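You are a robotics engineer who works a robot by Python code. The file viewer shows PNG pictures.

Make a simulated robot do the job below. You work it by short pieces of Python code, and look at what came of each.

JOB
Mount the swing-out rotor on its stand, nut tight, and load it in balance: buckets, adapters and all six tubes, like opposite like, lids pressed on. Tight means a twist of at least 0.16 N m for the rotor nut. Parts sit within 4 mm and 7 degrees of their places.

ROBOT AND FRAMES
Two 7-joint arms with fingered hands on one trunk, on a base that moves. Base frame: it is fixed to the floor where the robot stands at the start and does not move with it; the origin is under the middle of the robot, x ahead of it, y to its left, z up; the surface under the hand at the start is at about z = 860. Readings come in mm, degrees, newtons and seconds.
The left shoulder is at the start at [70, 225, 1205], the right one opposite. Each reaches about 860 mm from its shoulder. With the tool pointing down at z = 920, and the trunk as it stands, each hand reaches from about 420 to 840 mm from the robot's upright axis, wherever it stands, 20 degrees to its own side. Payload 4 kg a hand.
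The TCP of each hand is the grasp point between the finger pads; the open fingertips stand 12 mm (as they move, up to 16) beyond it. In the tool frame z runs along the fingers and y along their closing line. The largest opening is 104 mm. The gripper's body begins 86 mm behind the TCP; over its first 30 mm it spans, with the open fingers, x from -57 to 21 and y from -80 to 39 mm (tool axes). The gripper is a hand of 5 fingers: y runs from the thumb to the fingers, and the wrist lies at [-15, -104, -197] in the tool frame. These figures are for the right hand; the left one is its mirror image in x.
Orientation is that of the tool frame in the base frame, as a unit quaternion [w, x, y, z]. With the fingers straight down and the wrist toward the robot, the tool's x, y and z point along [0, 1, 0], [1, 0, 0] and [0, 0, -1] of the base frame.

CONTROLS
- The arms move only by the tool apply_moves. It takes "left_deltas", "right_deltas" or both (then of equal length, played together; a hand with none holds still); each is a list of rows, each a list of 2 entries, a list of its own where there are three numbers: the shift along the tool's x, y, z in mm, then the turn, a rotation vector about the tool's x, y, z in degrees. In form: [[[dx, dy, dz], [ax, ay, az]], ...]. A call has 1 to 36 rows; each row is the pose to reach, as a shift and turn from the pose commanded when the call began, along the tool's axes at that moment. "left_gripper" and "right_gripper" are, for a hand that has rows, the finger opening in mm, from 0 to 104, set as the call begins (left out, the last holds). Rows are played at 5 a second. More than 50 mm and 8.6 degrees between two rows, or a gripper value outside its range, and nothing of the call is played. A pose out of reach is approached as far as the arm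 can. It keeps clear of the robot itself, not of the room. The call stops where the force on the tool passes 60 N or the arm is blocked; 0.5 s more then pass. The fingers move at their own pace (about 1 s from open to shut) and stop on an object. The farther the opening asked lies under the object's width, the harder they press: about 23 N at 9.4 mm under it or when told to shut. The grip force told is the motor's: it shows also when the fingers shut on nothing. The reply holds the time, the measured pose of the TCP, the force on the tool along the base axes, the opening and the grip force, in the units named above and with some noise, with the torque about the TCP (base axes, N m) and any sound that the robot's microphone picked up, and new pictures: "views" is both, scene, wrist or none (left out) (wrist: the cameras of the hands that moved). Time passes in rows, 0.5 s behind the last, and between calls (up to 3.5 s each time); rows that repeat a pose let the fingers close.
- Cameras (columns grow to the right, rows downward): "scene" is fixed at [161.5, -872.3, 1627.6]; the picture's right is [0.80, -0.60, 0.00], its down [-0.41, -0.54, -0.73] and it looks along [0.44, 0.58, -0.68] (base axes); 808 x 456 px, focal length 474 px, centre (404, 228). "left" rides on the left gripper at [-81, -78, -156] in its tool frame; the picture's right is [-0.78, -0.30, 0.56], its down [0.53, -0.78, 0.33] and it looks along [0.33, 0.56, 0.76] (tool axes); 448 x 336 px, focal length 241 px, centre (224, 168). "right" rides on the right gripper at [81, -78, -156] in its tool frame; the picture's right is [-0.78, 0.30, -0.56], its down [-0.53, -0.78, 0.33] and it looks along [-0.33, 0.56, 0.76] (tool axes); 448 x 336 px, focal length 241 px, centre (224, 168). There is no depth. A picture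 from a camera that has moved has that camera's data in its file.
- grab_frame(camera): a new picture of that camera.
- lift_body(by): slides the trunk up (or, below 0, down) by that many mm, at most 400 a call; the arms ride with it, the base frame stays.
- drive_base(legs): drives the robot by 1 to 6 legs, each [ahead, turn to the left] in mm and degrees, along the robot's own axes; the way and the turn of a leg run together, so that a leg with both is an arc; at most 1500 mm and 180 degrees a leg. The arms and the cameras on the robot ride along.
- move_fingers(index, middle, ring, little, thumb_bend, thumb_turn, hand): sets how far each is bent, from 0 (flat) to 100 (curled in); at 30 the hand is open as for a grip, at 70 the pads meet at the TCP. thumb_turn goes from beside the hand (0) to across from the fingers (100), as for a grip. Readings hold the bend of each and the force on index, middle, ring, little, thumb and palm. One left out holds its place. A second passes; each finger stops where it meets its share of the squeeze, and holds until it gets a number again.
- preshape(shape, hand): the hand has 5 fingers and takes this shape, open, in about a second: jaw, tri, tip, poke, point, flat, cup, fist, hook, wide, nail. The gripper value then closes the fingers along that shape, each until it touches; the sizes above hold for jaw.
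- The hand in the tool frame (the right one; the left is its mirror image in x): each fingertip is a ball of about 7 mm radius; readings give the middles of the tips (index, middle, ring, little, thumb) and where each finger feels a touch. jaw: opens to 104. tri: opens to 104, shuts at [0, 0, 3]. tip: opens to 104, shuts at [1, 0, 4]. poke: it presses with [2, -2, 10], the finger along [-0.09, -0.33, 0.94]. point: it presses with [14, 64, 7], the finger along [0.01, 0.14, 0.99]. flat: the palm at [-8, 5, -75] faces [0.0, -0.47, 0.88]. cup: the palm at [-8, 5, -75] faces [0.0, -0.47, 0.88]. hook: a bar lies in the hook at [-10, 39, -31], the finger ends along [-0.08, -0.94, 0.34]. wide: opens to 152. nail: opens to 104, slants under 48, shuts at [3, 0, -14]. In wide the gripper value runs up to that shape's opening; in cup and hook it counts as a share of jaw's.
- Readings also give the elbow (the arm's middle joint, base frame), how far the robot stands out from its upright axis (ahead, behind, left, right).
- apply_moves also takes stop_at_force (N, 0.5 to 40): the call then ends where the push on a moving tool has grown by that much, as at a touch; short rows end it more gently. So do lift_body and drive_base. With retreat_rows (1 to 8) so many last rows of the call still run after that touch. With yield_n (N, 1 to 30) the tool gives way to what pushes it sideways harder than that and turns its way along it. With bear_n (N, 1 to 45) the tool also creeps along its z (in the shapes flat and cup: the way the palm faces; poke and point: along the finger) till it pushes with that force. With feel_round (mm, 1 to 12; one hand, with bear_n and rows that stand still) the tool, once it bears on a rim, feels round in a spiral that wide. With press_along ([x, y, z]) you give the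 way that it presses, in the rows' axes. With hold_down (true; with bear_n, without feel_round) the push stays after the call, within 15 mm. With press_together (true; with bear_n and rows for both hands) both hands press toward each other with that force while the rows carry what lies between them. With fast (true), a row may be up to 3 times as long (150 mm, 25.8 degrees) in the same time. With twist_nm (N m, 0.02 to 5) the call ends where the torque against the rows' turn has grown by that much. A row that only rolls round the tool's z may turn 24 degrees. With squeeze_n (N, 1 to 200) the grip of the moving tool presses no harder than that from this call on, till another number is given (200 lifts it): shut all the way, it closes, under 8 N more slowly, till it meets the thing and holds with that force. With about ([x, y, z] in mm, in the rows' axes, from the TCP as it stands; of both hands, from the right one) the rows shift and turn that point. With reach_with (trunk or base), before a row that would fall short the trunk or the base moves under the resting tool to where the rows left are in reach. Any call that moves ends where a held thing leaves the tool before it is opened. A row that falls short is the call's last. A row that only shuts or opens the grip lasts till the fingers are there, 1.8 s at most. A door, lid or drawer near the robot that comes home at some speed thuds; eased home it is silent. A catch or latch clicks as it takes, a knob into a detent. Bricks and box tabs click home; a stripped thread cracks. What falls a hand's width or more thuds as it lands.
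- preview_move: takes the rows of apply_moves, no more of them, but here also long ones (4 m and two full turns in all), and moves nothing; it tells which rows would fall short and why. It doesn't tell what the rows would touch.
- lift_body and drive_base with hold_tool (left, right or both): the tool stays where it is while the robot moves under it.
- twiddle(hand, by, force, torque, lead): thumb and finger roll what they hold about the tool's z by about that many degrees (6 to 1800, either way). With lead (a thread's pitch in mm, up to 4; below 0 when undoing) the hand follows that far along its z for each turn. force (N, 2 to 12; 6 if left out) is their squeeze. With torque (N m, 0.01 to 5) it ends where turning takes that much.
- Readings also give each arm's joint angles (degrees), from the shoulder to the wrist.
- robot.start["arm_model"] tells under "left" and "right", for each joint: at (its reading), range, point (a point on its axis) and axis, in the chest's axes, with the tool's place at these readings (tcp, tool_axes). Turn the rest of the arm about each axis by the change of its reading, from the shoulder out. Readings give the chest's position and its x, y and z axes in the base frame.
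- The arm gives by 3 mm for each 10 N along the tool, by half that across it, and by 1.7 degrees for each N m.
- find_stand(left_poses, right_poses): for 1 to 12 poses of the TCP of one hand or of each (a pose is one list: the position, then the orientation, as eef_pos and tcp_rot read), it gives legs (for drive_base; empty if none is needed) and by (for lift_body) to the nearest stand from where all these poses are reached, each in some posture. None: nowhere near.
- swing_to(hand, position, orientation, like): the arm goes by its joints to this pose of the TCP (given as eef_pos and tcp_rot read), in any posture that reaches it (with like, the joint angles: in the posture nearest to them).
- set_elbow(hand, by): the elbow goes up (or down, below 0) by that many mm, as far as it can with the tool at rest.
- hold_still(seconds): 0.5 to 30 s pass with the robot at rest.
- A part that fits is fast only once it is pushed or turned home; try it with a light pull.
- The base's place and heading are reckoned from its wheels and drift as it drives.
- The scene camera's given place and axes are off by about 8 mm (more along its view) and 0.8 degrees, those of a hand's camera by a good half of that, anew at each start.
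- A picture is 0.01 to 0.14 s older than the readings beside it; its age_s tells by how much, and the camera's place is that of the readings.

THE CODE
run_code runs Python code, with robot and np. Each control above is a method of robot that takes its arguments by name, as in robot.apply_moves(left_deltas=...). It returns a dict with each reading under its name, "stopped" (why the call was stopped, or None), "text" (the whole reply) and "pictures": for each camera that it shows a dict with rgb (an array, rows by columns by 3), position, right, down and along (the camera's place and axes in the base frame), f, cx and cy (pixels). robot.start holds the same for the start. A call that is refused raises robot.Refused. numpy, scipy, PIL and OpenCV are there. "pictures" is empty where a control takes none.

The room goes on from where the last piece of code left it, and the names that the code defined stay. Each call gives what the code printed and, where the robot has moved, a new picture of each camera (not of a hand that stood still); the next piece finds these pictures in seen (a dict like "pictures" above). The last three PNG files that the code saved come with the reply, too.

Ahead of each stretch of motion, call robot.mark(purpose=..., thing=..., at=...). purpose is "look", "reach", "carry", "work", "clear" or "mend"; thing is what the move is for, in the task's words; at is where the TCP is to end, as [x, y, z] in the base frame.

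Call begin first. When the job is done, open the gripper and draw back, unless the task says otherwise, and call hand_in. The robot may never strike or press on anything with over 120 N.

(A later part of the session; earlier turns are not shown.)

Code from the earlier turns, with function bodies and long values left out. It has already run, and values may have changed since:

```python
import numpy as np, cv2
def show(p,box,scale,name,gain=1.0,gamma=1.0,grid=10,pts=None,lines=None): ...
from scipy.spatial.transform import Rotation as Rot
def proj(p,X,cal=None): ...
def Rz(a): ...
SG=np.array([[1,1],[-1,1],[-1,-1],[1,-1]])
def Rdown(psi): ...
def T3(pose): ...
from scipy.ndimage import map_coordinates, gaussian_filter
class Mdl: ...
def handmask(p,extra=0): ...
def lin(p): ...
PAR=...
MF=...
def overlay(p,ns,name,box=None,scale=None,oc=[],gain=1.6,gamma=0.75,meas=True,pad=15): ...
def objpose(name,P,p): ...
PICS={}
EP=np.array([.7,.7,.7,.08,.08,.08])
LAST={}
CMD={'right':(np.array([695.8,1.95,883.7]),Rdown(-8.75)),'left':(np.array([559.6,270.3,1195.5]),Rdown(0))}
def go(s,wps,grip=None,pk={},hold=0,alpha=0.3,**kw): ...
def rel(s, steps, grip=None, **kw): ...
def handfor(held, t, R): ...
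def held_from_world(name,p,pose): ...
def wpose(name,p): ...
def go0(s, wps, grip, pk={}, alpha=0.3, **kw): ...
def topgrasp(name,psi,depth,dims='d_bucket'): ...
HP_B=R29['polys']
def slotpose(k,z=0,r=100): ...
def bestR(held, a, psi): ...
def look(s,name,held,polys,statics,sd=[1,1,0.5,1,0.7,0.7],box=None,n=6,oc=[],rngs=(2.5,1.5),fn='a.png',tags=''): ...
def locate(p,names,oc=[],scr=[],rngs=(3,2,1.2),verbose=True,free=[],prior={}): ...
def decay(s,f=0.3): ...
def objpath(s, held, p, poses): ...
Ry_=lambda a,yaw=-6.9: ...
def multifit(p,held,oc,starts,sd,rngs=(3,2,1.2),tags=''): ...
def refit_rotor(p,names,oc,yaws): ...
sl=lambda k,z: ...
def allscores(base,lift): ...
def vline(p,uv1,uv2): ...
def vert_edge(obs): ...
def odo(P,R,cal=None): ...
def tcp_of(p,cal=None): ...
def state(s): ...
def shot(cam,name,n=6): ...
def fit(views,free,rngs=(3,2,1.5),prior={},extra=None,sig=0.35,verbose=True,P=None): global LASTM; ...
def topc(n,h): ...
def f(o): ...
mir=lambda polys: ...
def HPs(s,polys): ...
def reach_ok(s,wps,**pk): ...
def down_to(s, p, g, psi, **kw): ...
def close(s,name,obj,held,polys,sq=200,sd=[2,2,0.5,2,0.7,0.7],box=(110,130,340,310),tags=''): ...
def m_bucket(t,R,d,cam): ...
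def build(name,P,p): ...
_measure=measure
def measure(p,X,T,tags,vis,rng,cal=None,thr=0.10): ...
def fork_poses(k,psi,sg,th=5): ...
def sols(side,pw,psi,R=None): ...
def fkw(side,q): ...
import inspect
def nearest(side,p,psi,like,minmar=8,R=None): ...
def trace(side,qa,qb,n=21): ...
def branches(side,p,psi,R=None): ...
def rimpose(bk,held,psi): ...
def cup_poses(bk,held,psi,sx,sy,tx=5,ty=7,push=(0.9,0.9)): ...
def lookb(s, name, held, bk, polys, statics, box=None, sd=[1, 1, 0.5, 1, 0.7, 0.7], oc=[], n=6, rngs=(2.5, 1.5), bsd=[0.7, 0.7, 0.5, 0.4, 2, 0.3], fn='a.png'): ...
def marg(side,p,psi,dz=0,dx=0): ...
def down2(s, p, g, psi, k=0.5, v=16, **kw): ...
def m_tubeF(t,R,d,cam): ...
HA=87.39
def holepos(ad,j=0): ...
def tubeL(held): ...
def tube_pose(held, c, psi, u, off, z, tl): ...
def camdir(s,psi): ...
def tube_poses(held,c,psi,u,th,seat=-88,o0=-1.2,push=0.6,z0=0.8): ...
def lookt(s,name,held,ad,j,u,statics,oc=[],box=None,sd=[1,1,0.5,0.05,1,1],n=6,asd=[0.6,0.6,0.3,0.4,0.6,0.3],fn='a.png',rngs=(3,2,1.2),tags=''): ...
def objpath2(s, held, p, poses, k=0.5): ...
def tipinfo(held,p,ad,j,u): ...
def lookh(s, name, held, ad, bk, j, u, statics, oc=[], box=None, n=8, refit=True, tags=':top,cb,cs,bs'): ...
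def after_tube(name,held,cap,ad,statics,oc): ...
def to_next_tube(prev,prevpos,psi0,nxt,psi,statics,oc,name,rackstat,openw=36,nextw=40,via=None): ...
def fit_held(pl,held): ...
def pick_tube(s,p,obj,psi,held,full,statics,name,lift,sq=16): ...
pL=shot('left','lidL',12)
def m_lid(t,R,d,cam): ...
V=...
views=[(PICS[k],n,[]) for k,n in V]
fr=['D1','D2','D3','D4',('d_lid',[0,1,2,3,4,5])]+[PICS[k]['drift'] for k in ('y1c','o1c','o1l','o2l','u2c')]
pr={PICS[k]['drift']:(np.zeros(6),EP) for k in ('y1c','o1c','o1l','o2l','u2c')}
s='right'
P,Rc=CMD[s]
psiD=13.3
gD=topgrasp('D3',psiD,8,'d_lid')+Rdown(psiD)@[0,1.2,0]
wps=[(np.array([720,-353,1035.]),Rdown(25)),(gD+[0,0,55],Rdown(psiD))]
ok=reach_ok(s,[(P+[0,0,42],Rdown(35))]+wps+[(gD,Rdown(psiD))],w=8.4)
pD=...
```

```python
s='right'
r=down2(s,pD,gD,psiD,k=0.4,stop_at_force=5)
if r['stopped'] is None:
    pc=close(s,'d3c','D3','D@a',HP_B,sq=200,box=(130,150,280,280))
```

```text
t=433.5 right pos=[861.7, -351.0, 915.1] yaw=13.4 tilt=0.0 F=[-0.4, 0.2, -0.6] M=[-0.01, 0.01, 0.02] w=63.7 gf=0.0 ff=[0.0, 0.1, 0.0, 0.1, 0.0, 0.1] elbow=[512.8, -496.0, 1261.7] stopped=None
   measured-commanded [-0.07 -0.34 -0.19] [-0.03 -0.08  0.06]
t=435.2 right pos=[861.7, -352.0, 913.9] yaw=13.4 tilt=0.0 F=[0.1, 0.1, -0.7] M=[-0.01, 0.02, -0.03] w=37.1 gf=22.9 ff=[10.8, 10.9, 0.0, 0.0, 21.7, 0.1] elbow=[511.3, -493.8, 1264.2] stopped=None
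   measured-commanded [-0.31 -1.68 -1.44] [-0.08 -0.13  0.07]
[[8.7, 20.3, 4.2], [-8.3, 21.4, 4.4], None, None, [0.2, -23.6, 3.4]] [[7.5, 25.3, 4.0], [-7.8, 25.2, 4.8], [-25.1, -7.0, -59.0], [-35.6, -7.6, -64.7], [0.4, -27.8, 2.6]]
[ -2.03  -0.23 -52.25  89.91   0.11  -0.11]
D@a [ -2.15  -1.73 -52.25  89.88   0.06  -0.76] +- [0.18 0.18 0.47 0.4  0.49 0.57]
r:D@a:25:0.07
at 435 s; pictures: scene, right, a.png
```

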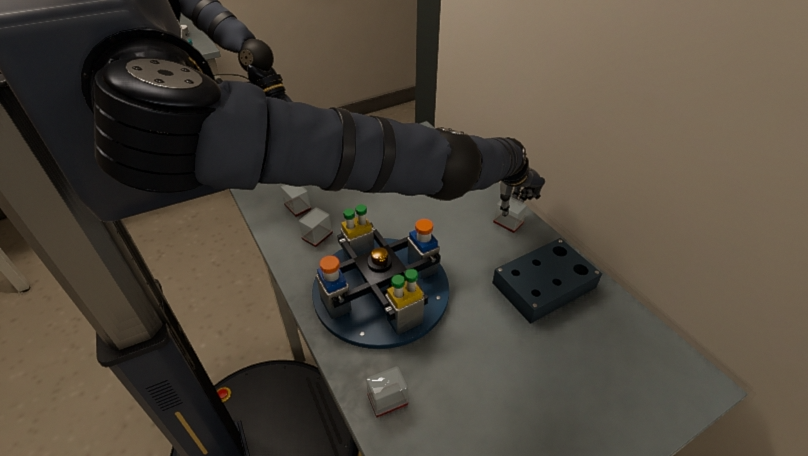

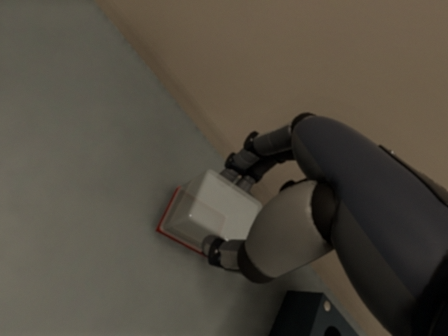

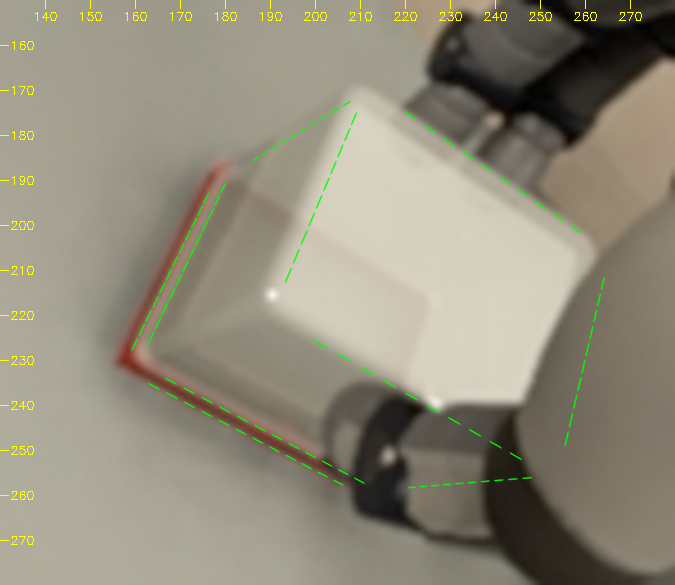

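```python
def measure_band(p,X,T,tags,vis,rng,cal=None):
    uv=proj(p,X,cal);tv=proj(p,X+T*0.5,cal)-uv;tv/=np.linalg.norm(tv,axis=1)[:,None];nv=np.stack([-tv[:,1],tv[:,0]],1)
    H,Wd=p['rgb'].shape[:2]
    ok=vis&(uv[:,0]>3)&(uv[:,0]<Wd-3)&(uv[:,1]>3)&(uv[:,1]<H-3)
    mk=handmask(p); ok[ok]&=~mk[uv[ok,1].astype(int),uv[ok,0].astype(int)]
    idx=np.where(ok)[0]; out=[]
    if len(idx):
        s=np.arange(-rng-3,rng+3.01,0.125);A=lin(p)
        Pn=uv[idx,None,None,:]+s[None,:,None,None]*nv[idx,None,None,:]+np.array([-1.5,-0.5,0.5,1.5])[None,None,:,None]*tv[idx,None,None,:]
        pr=np.stack([map_coordinates(A[...,c],[Pn[...,1]-0.5,Pn[...,0]-0.5],order=3,mode='nearest').mean(-1) for c in range(3)],-1)
        for k,i in enumerate(idx):
            q=pr[k,:,0]-1.6*pr[k,:,1] if tags[i]=='bb' else pr[k,:,1]
            g=q[:-8]-q[8:]; ss=s[4:-4]; red=(pr[k,:,0]+0.002)/(pr[k,:,1]+0.002)
            pk=np.where((g[1:-1]>g[:-2])&(g[1:-1]>=g[2:])&(np.abs(ss[1:-1])<=rng)&(g[1:-1]>0))[0]+1
            pk=[j for j in pk if (red[max(0,j-8):j+4] if tags[i]=='bb' else red[j+4:j+16]).max()>1.5]
            if not pk: continue
            j=max(pk,key=lambda j:g[j]); out.append((i,uv[i]+ss[j]*nv[i],nv[i],1.0))
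    return out
def measure(p,X,T,tags,vis,rng,cal=None,thr=0.10):
    tg=np.array(tags); band=np.isin(tg,['bb','bt'])
    if band.any(): thr=0.06
    a=_measure(p,X,T,tags,vis&(tg!='skip')&~band,rng,cal,thr)
    if not band.any(): return a
    o=measure_band(p,X,T,tags,vis&band,rng,cal)
    if not o: return a
    b=tuple(np.array(z) for z in zip(*o))
    return tuple(np.concatenate([x,y]) for x,y in zip(a,b))
views=[(PICS[k],n,[]) for k,n in V]+[(pD,['D3'],[])]
fit(views,fr+[pD['drift']],prior={**pr,pD['drift']:(np.zeros(6),EP)},rngs=(1.5,1.2,1.0))
print(held_from_world('D@a',pc,PAR['D3']))
h=PAR['D@a']
if h[3]<-45 or h[3]>135: t,R=T3(h); h[3:]=Rot.from_matrix(R@Rz(180)).as_euler('ZXY',degrees=True)
fit([(pc,['D@a'])],['D@a'],prior={'D@a':(None,np.array([2,2,0.5,2,0.5,0.5]))},rngs=(3,2,1.2))
overlay(pc,['D@a'],'a.png',box=(140,155,275,270),scale=8)
```

```text
D1 [481.12  -3.33  92.4 ] +- [0.07 0.06 0.21]
D2 [ 470.47 -122.53   17.56] +- [0.05 0.05 0.15]
D3 [ 857.73 -353.53  103.2 ] +- [0.07 0.06 0.11]
D4 [ 371.88 -544.48  165.78] +- [0.07 0.1  0.26]
d_lid [57.08 43.13 60.3  57.91 44.09  8.92  2.  ] +- [0.08 0.11 0.08 0.09 0.1  0.08]
e_y1c [-0.27 -0.77  0.2   0.01 -0.03  0.01] +- [0.23 0.22 0.33 0.08 0.07 0.07]
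e_o1c [-0.46  0.    0.84  0.01  0.01  0.02] +- [0.29 0.25 0.36 0.08 0.08 0.07]
e_o1l [-0.15 -0.75  0.61 -0.03  0.01 -0.  ] +- [0.37 0.37 0.56 0.07 0.07 0.08]
e_o2l [-0.53 -0.11  0.35  0.01  0.03  0.02] +- [0.39 0.38 0.52 0.07 0.07 0.07]
e_u2c [ 0.33 -0.32 -0.51  0.03 -0.    0.01] +- [0.34 0.46 0.41 0.07 0.08 0.07]
e_d3a [-0.64 -0.58 -0.79 -0.03  0.01 -0.  ] +- [0.21 0.18 0.38 0.08 0.08 0.08]
l:D3:75:0.15 l:D3:74:0.13 r:D3:71:0.24 r:D3:71:0.11 r:D3:64:0.15 r:D3:74:0.09 r:D3:74:0.29 r:D3:53:0.38 l:D1:61:0.08 l:D2:74:0.20 l:D2:63:0.12 l:D2:69:0.13 r:D2:61:0.15 r:D1:56:0.23 r:D2:80:0.14 r:D1:70:0.20 r:D2:69:0.14 r:D1:75:0.34 l:D4:63:0.12 l:D4:70:0.24 l:D4:63:0.17 l:D4:47:0.24 l:D4:54:0.19 r:D3:45:0.03
[ -1.86  -0.31 -52.25  89.83   0.11  -0.11]
D@a [ -2.08   0.25 -52.27  89.45   0.12  -0.16] +- [0.18 0.16 0.49 0.37 0.48 0.44]
r:D@a:28:0.02
at 435 s; pictures: a.png
```

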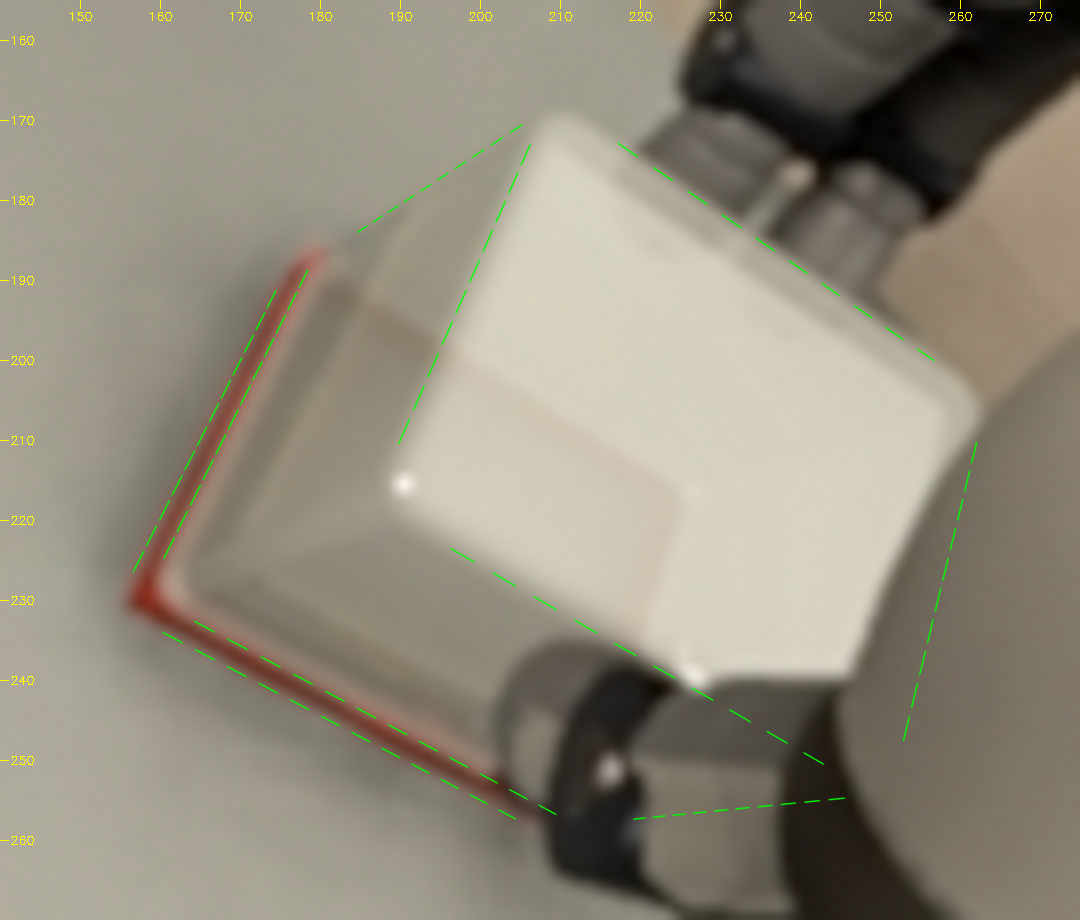

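```python
src=inspect.getsource(m_lid).replace("10,'skip' if near else 'sil',0.16","10,'nt' if near else 'sil',0.16"); exec(src); MF['D']=(m_lid,'d_lid')
HP_L=HP_B
fit([(pc,['D@a'])],['D@a'],prior={'D@a':(None,np.array([2,2,0.3,2,0.5,0.5]))},rngs=(2,1.2))
def lid_frame(ad,held,psi):
    t,R=T3(PAR[ad]); return t+R@[0,0,HA],bestR(held,PAR[ad][3]-90,psi)
def lid_poses(ad,held,psi,sx,sy,roomy):
    c,R=lid_frame(ad,held,psi)
    tx,ty=(5,1.8) if roomy=='x' else (1.4,6.5)
    def f(big,small,z,k):
        ox,oy=(big,small) if roomy=='x' else (small,big)
        return c+R@[sx*ox,sy*oy,0]+[0,0,z],R@Rot.from_rotvec([-sy*ty*k,sx*tx*k,0],degrees=True).as_matrix()
    return [f(0.5,-0.3,47,1)],[f(0.5,-0.3,36,1),f(1.5,0.2,3.8,1)],[f(1.5,0.25,2.6,1),f(1.5,0,1.0,1),f(1.4,-0.2,-0.4,1),f(-0.8,-0.2,-0.7,1),f(-0.7,-0.1,-4,0.7),f(-0.3,0,-9.5,0.2),f(0,0,-13,0),f(0,0,-19,0)]
def lidinfo(held,p,ad):
    t,Ro=objpose(held,PAR,p); c=T3(PAR[ad])[0]+T3(PAR[ad])[1]@[0,0,HA]; e=wpose(held,p)[1]
    Rq=Rz(PAR[ad][3]+180*round((e[0]-PAR[ad][3])/180))
    print('   lid foot from adapter top (own axes)',Rq.T@(t-c),'turn',Rot.from_matrix(Rq.T@Ro).as_rotvec(degrees=True))
def lookl(s,name,held,ad,bk,statics,oc=[],box=None,n=8,fitad=True,hsd=[0.6,0.6,0.3,0.6,0.4,0.4],htags=''):
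    p=shot(s,name,n); p['polys']=HPs(s,HP_L)
    base=[x.split(':')[0] for x in statics]
    locate(p,statics+[bk],[held,ad]+oc,verbose=False)
    h0=PAR[held].copy(); a0=T3(PAR[ad])[0]+T3(PAR[ad])[1]@[0,0,HA]
    if fitad: fit([(p,[ad+':top,v',bk],base+oc+[held])],[ad,bk],prior={ad:(None,np.array([0.5,0.5,0.15,0.3,0.3,0.2])),bk:(None,np.array([0.5,0.5,0.3,0.3,0.6,0.2]))},rngs=(2,1.2))
    fit([(p,[held+htags])],[held],prior={held:(None,np.array(hsd,float))},rngs=(2,1.2))
    print('   held moved',PAR[held]-h0,'adapter top moved',T3(PAR[ad])[0]+T3(PAR[ad])[1]@[0,0,HA]-a0,'e',PAR[p['drift']],'rotor',PAR['rotorS'][3].round(2))
    lidinfo(held,p,ad)
    if box:
        sc=min(1000/(box[2]-box[0]),900/(box[3]-box[1])); overlay(p,[held,ad,bk],'a.png',box=box,scale=sc,oc=oc+base); show(p,box,sc,'b.png',gain=1.6,gamma=0.75)
    return p
s='right'
Hh,A,B=lid_poses('UN','D@a',-7,1,1,'x')
hv=handfor('D@a',*Hh[0]); print(hv[0])
P,Rc=CMD[s]
wps=[(P+[-3,0,45],Rc),(P+[-100,0,150],Rdown(5)),(hv[0]+[35,0,10],hv[1]),hv]
robot.mark(purpose='carry',thing='lid',at=[float(x) for x in handfor('D@a',*B[-2])[0]])
if reach_ok(s,wps+[handfor('D@a',*B[-1])]):
    go(s,wps)
    pw=lookl(s,'d3n','D@a','UN','BN',['rotorS','BW','YW'],oc=['ON','GW1','GW2'],box=(100,160,270,300))
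```

```text
D@a [ -2.13   0.31 -52.22  89.57   0.84  -0.68] +- [0.14 0.12 0.3  0.32 0.21 0.14]
r:D@a:41:0.05
[ 598.93 -347.04 1066.77]
t=438.6 right pos=[601.1, -347.5, 1065.4] yaw=-6.2 tilt=6.3 F=[0.3, -0.3, -0.5] M=[-0.02, 0.03, 0.01] w=34.8 gf=22.8 ff=[10.9, 10.9, 0.0, 0.0, 21.8, 0.0] elbow=[470.1, -625.4, 1352.1] stopped=None
   measured-commanded [-0.42 -1.8  -2.19] [-0.04  0.03  0.02]
UN [ 597.98 -352.13  880.34   83.24    0.22   -0.27] +- [0.34 0.29 0.15 0.25 0.22 0.17]
BN [ 598.12 -352.64  876.35   83.19    0.39    0.05] +- [0.2  0.25 0.29 0.24 0.18 0.17]
r:UN:22:0.10 r:BN:29:0.07
D@a [ -2.49  -0.01 -52.32  89.93   0.22   0.32] +- [0.15 0.12 0.29 0.29 0.18 0.15]
r:D@a:43:0.08
   held moved [-0.35 -0.32 -0.1   0.36 -0.62  1.  ] adapter top moved [-0.01 -0.21  0.01] e [-1.15 -0.    1.01  0.02  0.   -0.02] rotor -6.96
   lid foot from adapter top (own axes) [-1.03  1.35 46.34] turn [-2.33  6.01  0.33]
at 439 s; pictures: scene, right, a.png, b.png
```

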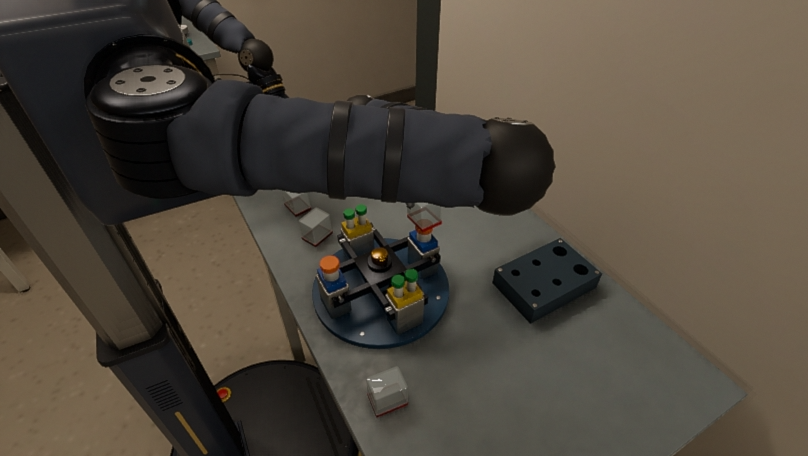

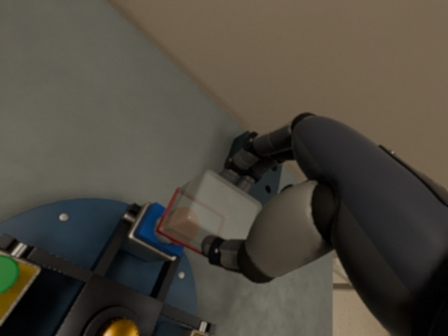

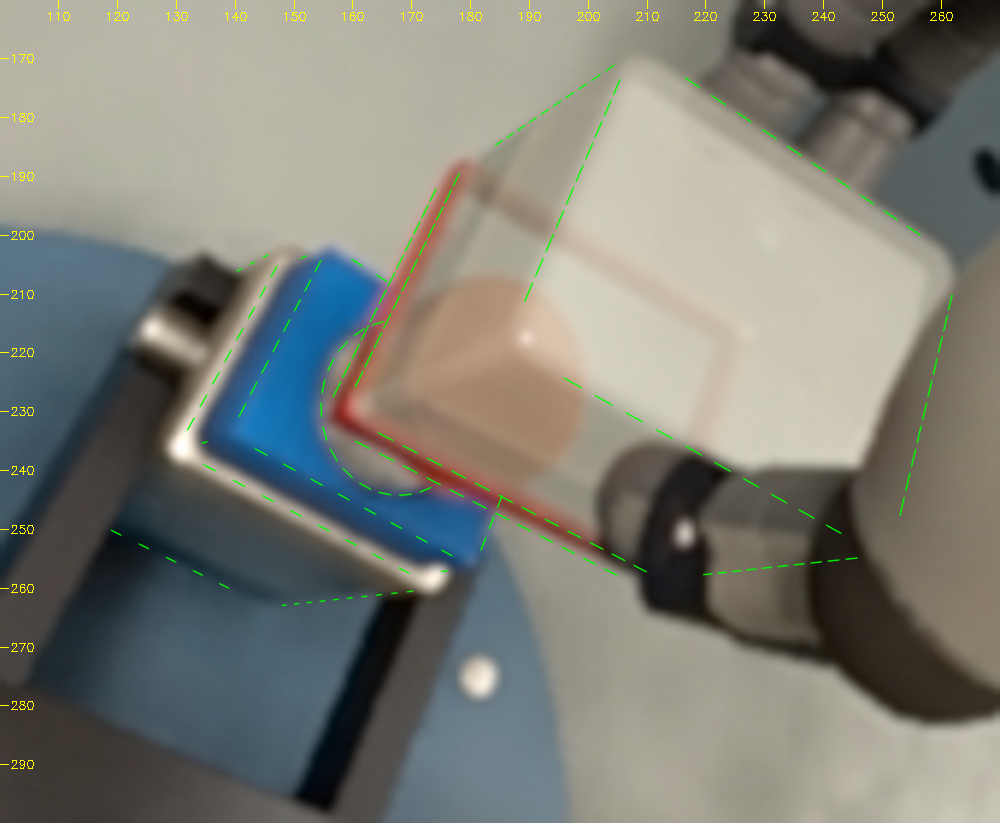

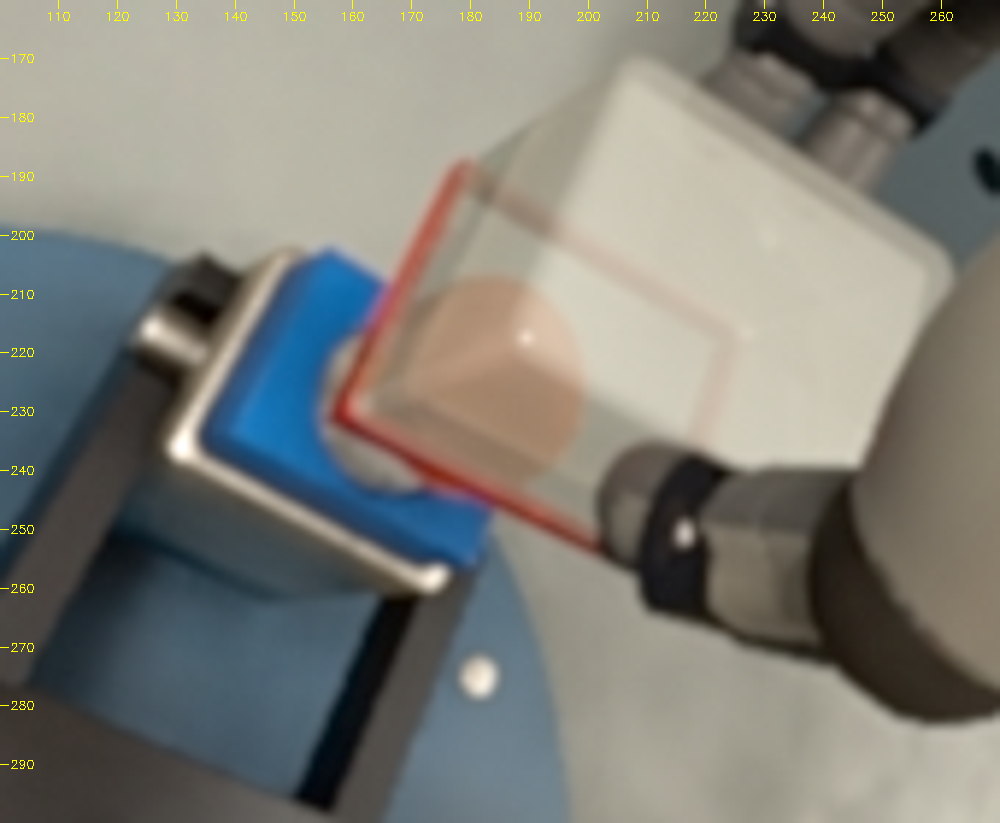

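```python
s='right'
Hh,A,B=lid_poses('UN','D@a',-7,1,1,'x')
go(s,objpath2(s,'D@a',pw,[(A[0][0]+[0,0,3],A[0][1]),A[1]]),pk=dict(v=5,w=2,blend=2),alpha=0,stop_at_force=3)
pw2=lookl(s,'d3n2','D@a','UN','BN',['rotorS','BW','YW'],oc=['ON','GW1','GW2'],box=(130,175,230,275),fitad=False,n=10)
```

```text
t=441.1 right pos=[600.7, -347.7, 1020.6] yaw=-6.5 tilt=5.1 F=[1.2, -0.1, -0.3] M=[-0.03, 0.03, 0.0] w=34.8 gf=23.2 ff=[10.9, 10.9, 0.0, 0.0, 21.8, 0.0] elbow=[469.2, -624.0, 1328.2] stopped=None
   measured-commanded [-2.05 -1.96 -3.1 ] [ 0.05 -0.14  0.06]
D@a [ -2.     1.16 -52.44  89.31  -0.35  -0.54] +- [0.14 0.14 0.29 0.32 0.18 0.17]
r:D@a:46:0.31
   held moved [ 0.49  1.17 -0.12 -0.62 -0.57 -0.87] adapter top moved [0. 0. 0.] e [ 0.33  0.51  0.89  0.05 -0.04  0.  ] rotor -6.96
   lid foot from adapter top (own axes) [ 2.18 -0.18  1.48] turn [-2.6   3.99 -0.53]
at 441 s; pictures: scene, right, a.png, b.png
```

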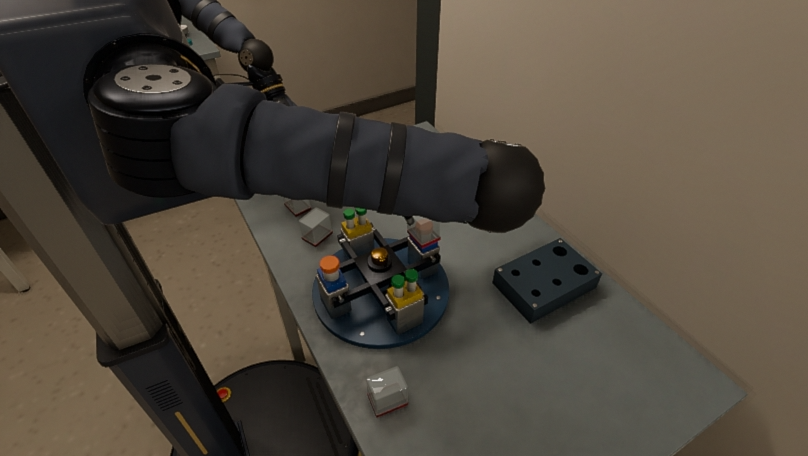

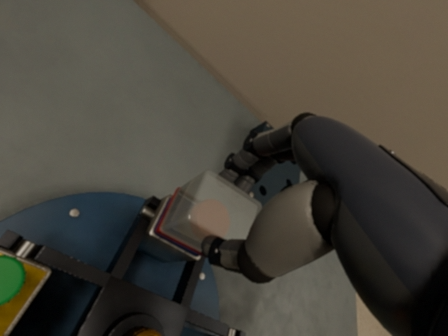

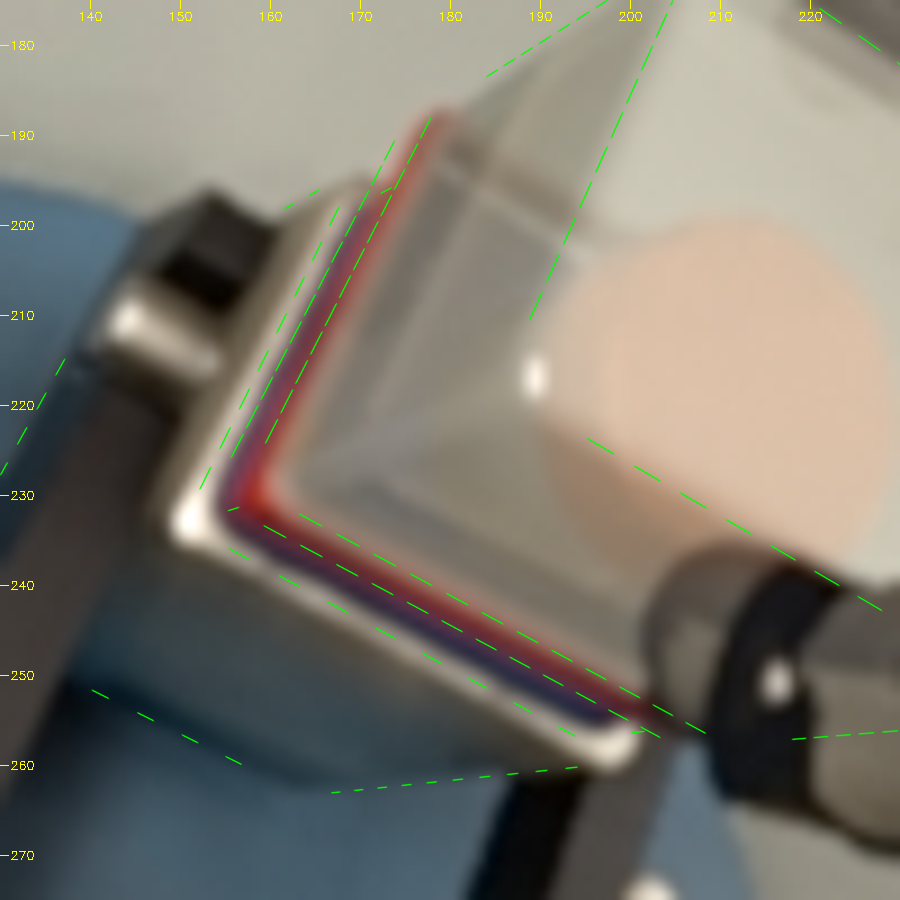

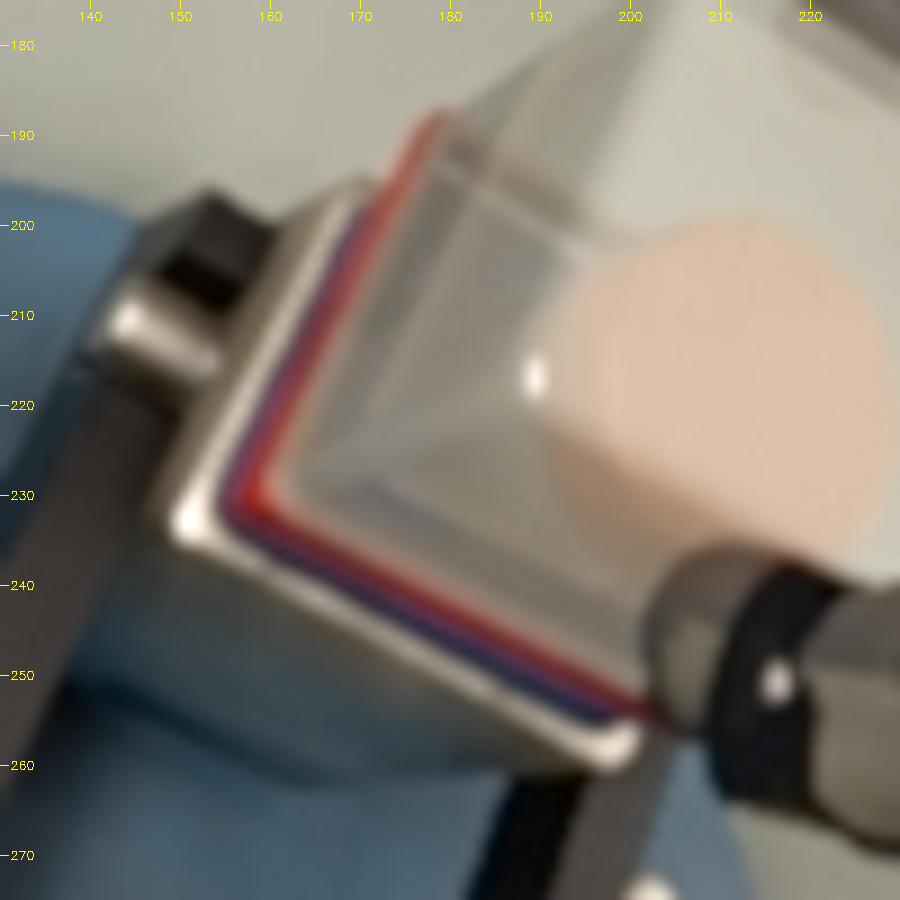

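```python
s='right'
PAR['D@a']=np.array([-2.38,0.1,-52.3,89.8,0.4,0.05]); lidinfo('D@a',pw2,'UN')
Hh,A,B=lid_poses('UN','D@a',-7,1,1,'x')
r=go(s,objpath(s,'D@a',pw2,B[2:]),pk=dict(v=3,w=1.2,blend=0.4),alpha=0,stop_at_force=3.5)
p=shot(s,'d3n3',8); p['polys']=HPs(s,HP_L); pw3=p
locate(p,['rotorS','BW','YW'],['D@a','UN','BN','ON','GW1','GW2'],verbose=False); lidinfo('D@a',p,'UN'); print(PAR['rotorS'])
overlay(p,['D@a','BN'],'a.png',box=(130,160,250,280),scale=8,oc=['rotorS']); show(p,(130,160,250,280),8,'b.png',gain=1.6,gamma=0.75)
```

```text
lid foot from adapter top (own axes) [1.14 0.21 1.69] turn [-1.82  4.59 -0.08]
t=443.9 right pos=[603.2, -353.2, 1005.5] yaw=-6.6 tilt=0.1 F=[-0.4, -0.8, 2.3] M=[0.0, 0.05, 0.01] w=34.8 gf=23.1 ff=[11.0, 10.9, 0.1, 0.1, 22.6, 0.0] elbow=[450.1, -635.9, 1321.1] stopped=stopped in row 11 (right hand): the force on the tool changed by as much as was asked; the commanded pose now lies on the row's line, as far along as the tool got
   > heard: snap
   > stopped in row 11 (right hand): the force on the tool changed by as much as was asked; the commanded pose now lies on the row's line, as far along as the tool got
   lid foot from adapter top (own axes) [  0.43  -0.21 -14.1 ] turn [ 0.18 -0.23 -0.19]
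[ 498.8  -341.3   922.9    -6.86    0.      0.  ]
at 444 s; pictures: scene, right, a.png, b.png
```

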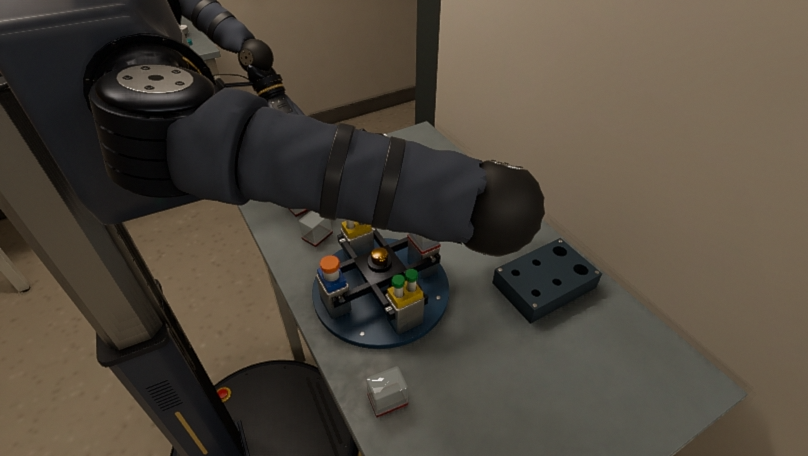

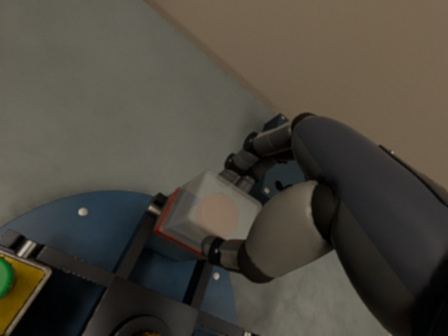

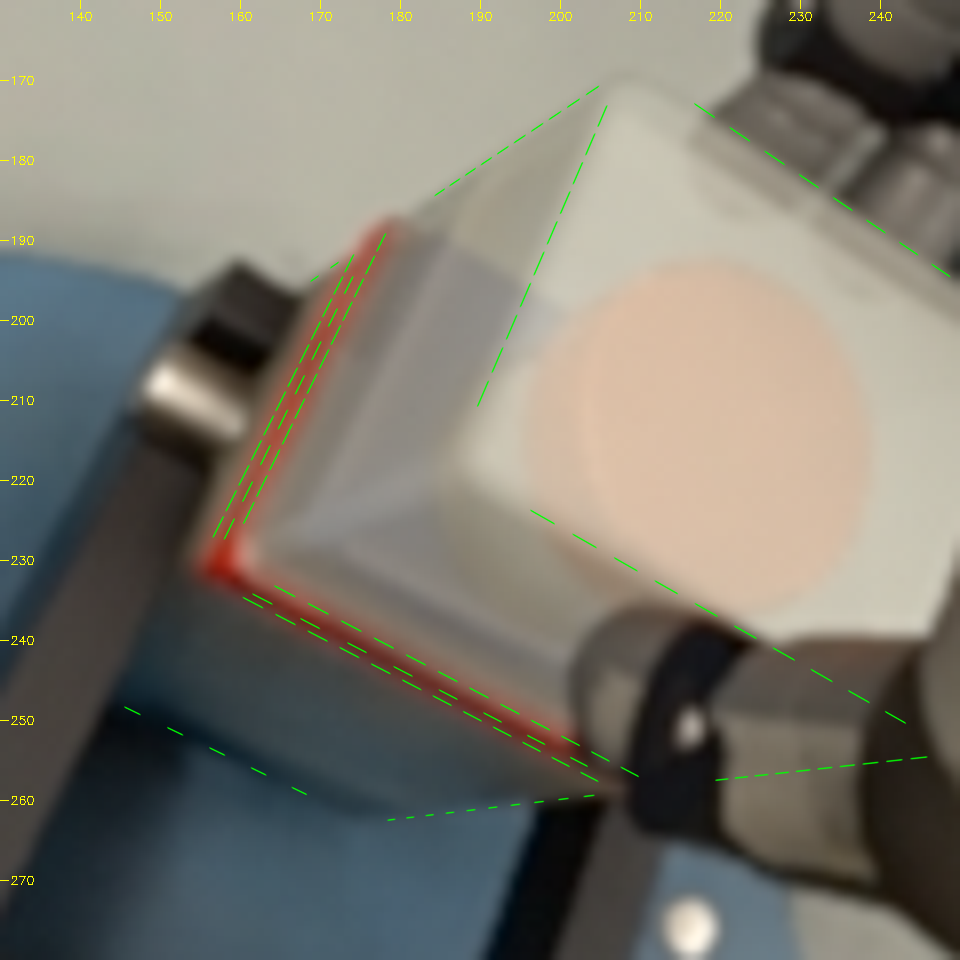

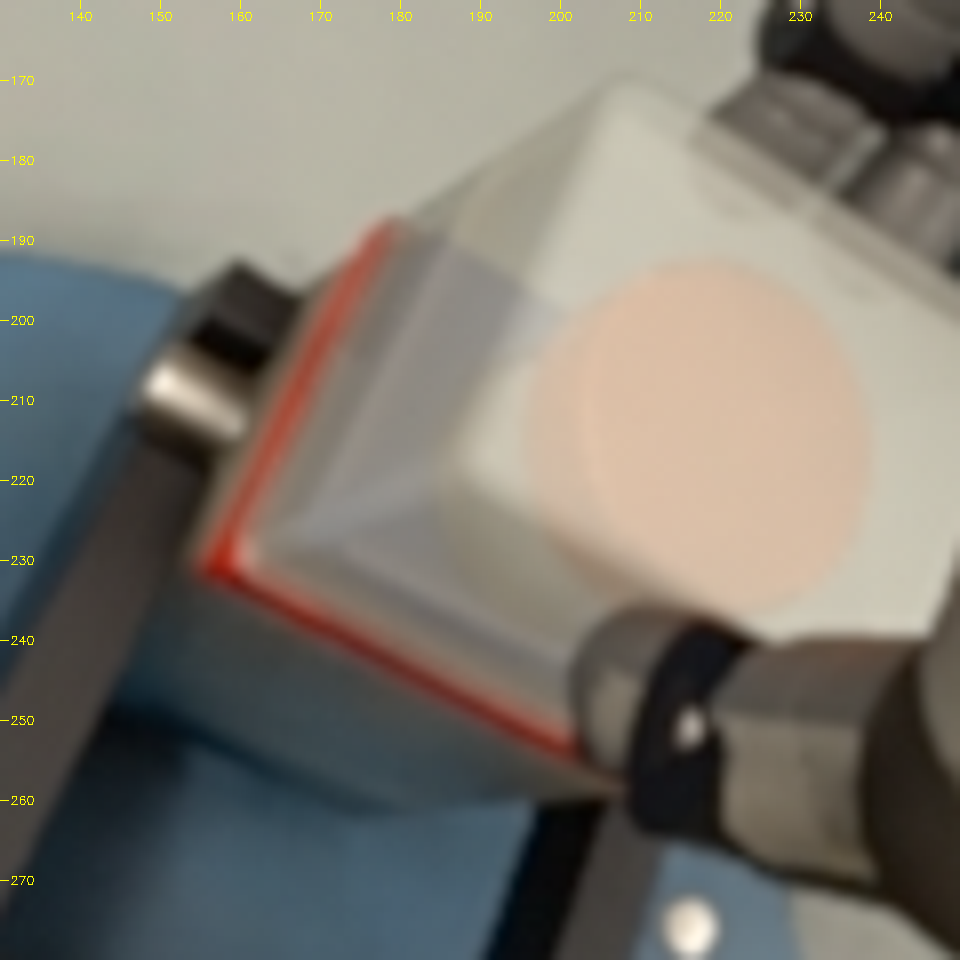

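```python
s='right'
P=CMD[s][0]
robot.mark(purpose='work',thing='lid',at=[float(x) for x in P+[0,0,-1]])
r=rel(s,[(0,0,-1.5*k) for k in range(1,7)],stop_at_force=12)
p=shot(s,'d3n4',8); p['polys']=HPs(s,HP_L); pw4=p
locate(p,['rotorS','BW','YW'],['D@a','UN','BN','ON','GW1','GW2'],verbose=False); lidinfo('D@a',p,'UN'); print(PAR['rotorS'],PAR[p['drift']],r.get('right_touch'))
overlay(p,['D@a','BN'],'a.png',box=(130,160,250,280),scale=8,oc=['rotorS'])
```

```text
t=445.8 right pos=[602.2, -352.0, 1004.3] yaw=-6.6 tilt=0.1 F=[0.0, 1.2, 4.0] M=[-0.01, 0.09, 0.04] w=34.7 gf=22.5 ff=[11.2, 11.4, 0.1, 0.0, 22.9, 0.1] elbow=[449.7, -641.5, 1315.5] stopped=stopped in row 6 (right hand): the force on the tool changed by as much as was asked; the commanded pose now lies on the row's line, as far along as the tool got
   > stopped in row 6 (right hand): the force on the tool changed by as much as was asked; the commanded pose now lies on the row's line, as far along as the tool got
   lid foot from adapter top (own axes) [  0.4   -0.18 -14.6 ] turn [ 0.19 -0.25 -0.2 ]
[ 498.8  -341.3   922.9    -6.81    0.      0.  ] [-0.15 -0.56  1.25  0.25 -0.01 -0.17] [[9.1, 21.1, 4.1], [-9.0, 20.1, 3.8], None, None, [-0.5, -24.0, 2.3]]
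at 446 s; pictures: scene, a.png
```

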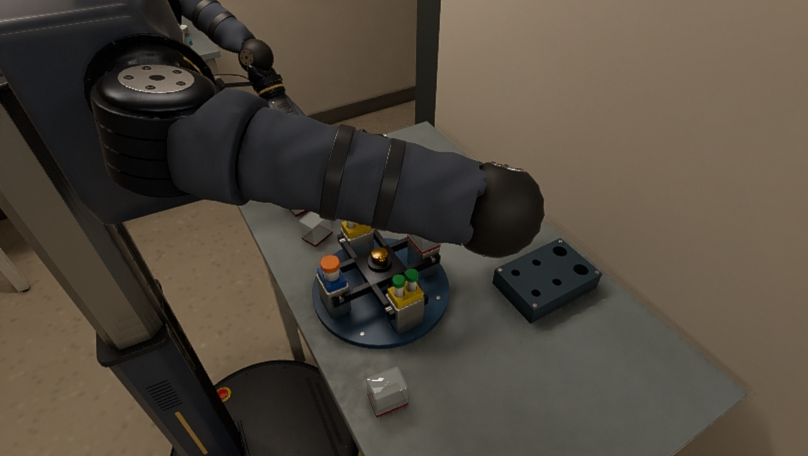

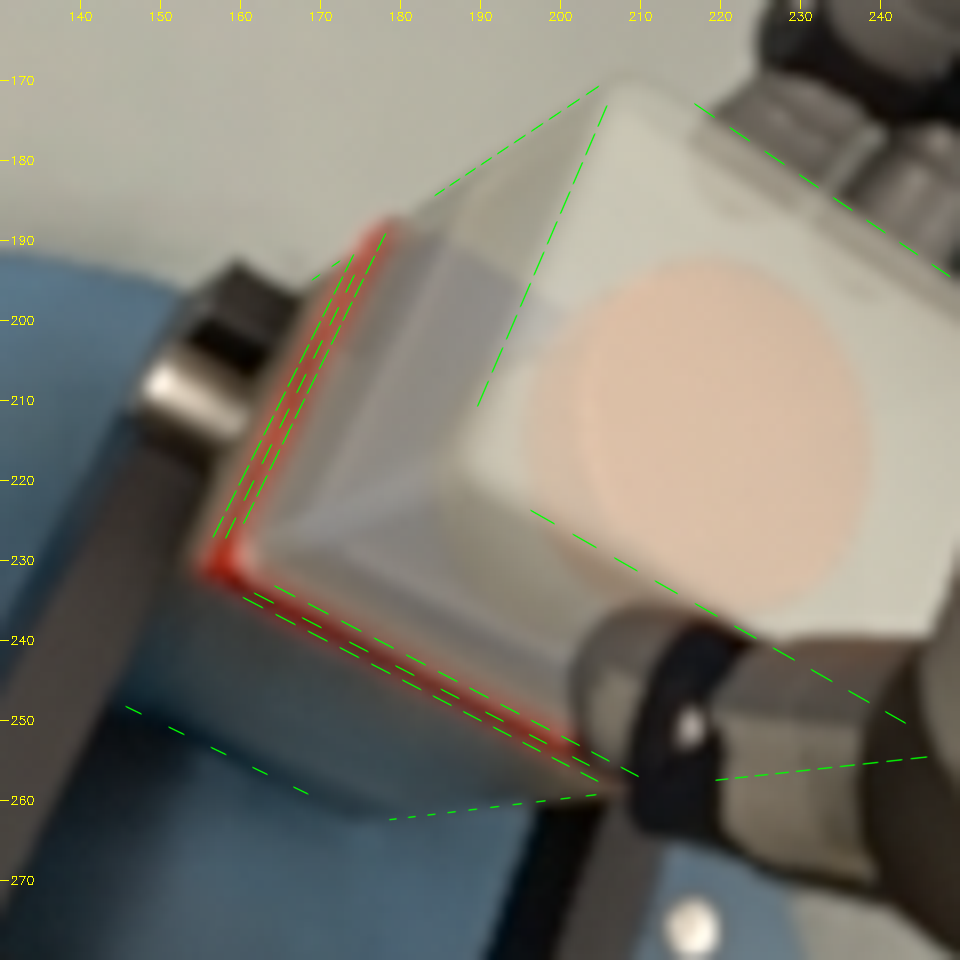

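```python
s='right'
P,Rc=CMD[s]
psiD=75.8; gD=topgrasp('D4',psiD,8,'d_lid')+Rdown(psiD)@[0,1.5,0]; print(gD)
wps=[(np.array([480,-470,1050.]),Rdown(42)),(np.array([385,-538,1025.]),Rdown(72)),(gD+[0,0,55],Rdown(psiD))]
ok=reach_ok(s,[(P+[0,0,42],Rdown(-7))]+wps+[(gD,Rdown(psiD))],w=8.4); print(ok)
if ok:
    robot.mark(purpose='clear',thing='lid',at=[float(x) for x in P+[0,0,44]])
    go0(s,[(P+[0,0,44],Rdown(-7))],64,alpha=0)
    PAR['DN']=np.array([598.2,-352.6,952.,83.2,0,0])
    p=shot(s,'afterD3',8); p['polys']=HPs(s,HP_L)
    locate(p,['rotorS','BW','YW','BN'],oc=['DN','GW1','GW2'],verbose=True)
    fit([(p,['DN'])],['DN'],prior={'DN':(None,np.array([1,1,1.5,1,1,1]))},rngs=(2.5,1.5)); print(PAR['rotorS'])
    overlay(p,['DN','BN','rotorS'],'a.png',box=(100,150,280,300),scale=5)
    robot.mark(purpose='reach',thing='lid',at=[float(x) for x in gD])
    go(s,wps,pk=dict(blend=50))
    p=shot(s,'d4a',6); p['polys']=HPs(s,HP_L)
    locate(p,['D4']); overlay(p,['D4'],'b.png',box=(120,170,260,290),scale=7); pD=p; print(LAST['r']['right_joint angles'],LAST['r']['chest position'])
```

```text
[ 372.25 -543.03  914.28]
True
t=448.1 right pos=[601.0, -350.5, 1048.1] yaw=-7.2 tilt=0.2 F=[0.3, 0.0, -0.3] M=[-0.03, 0.03, 0.02] w=64.7 gf=0.0 ff=[0.1, 0.1, 0.0, 0.0, 0.0, 0.1] elbow=[451.6, -645.8, 1343.2] stopped=None
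   measured-commanded [-1.08  0.5   1.02] [-0.04 -0.24 -0.23]
e_afterD3 [ 0.12 -0.41  0.88  0.01 -0.   -0.11] +- [0.18 0.18 0.31 0.09 0.09 0.05]
rotorS [ 498.8  -341.3   922.9    -6.99    0.      0.  ] +- [0.07]
r:rotorS:135:0.25 r:BW:14:0.29 r:YW:14:0.16 r:BN:16:0.23
DN [ 598.73 -352.23  951.67   83.37    0.14   -0.75] +- [0.15 0.17 0.49 0.29 0.2  0.19]
r:DN:64:0.10
[ 498.8  -341.3   922.9    -6.99    0.      0.  ]
t=451.4 right pos=[373.8, -542.8, 968.9] yaw=75.5 tilt=0.1 F=[0.4, -0.8, 0.0] M=[0.01, -0.01, -0.02] w=64.7 gf=0.1 ff=[0.0, 0.1, 0.0, 0.2, 0.0, 0.1] elbow=[151.7, -739.2, 1374.1] stopped=None
   measured-commanded [-1.82  0.49 -0.57] [ 0.05 -0.11 -0.35]
e_d4a [ 0.28  0.6   0.22  0.01 -0.11 -0.04] +- [0.26 0.23 0.62 0.1  0.1  0.1 ]
r:D4:56:0.21
[83.6, 93.8, -132.1, 120.7, 112.6, -34.2, -88.1] [186.0, -181.7, 1387.2]
at 451 s; pictures: scene, right, a.png, b.png
```

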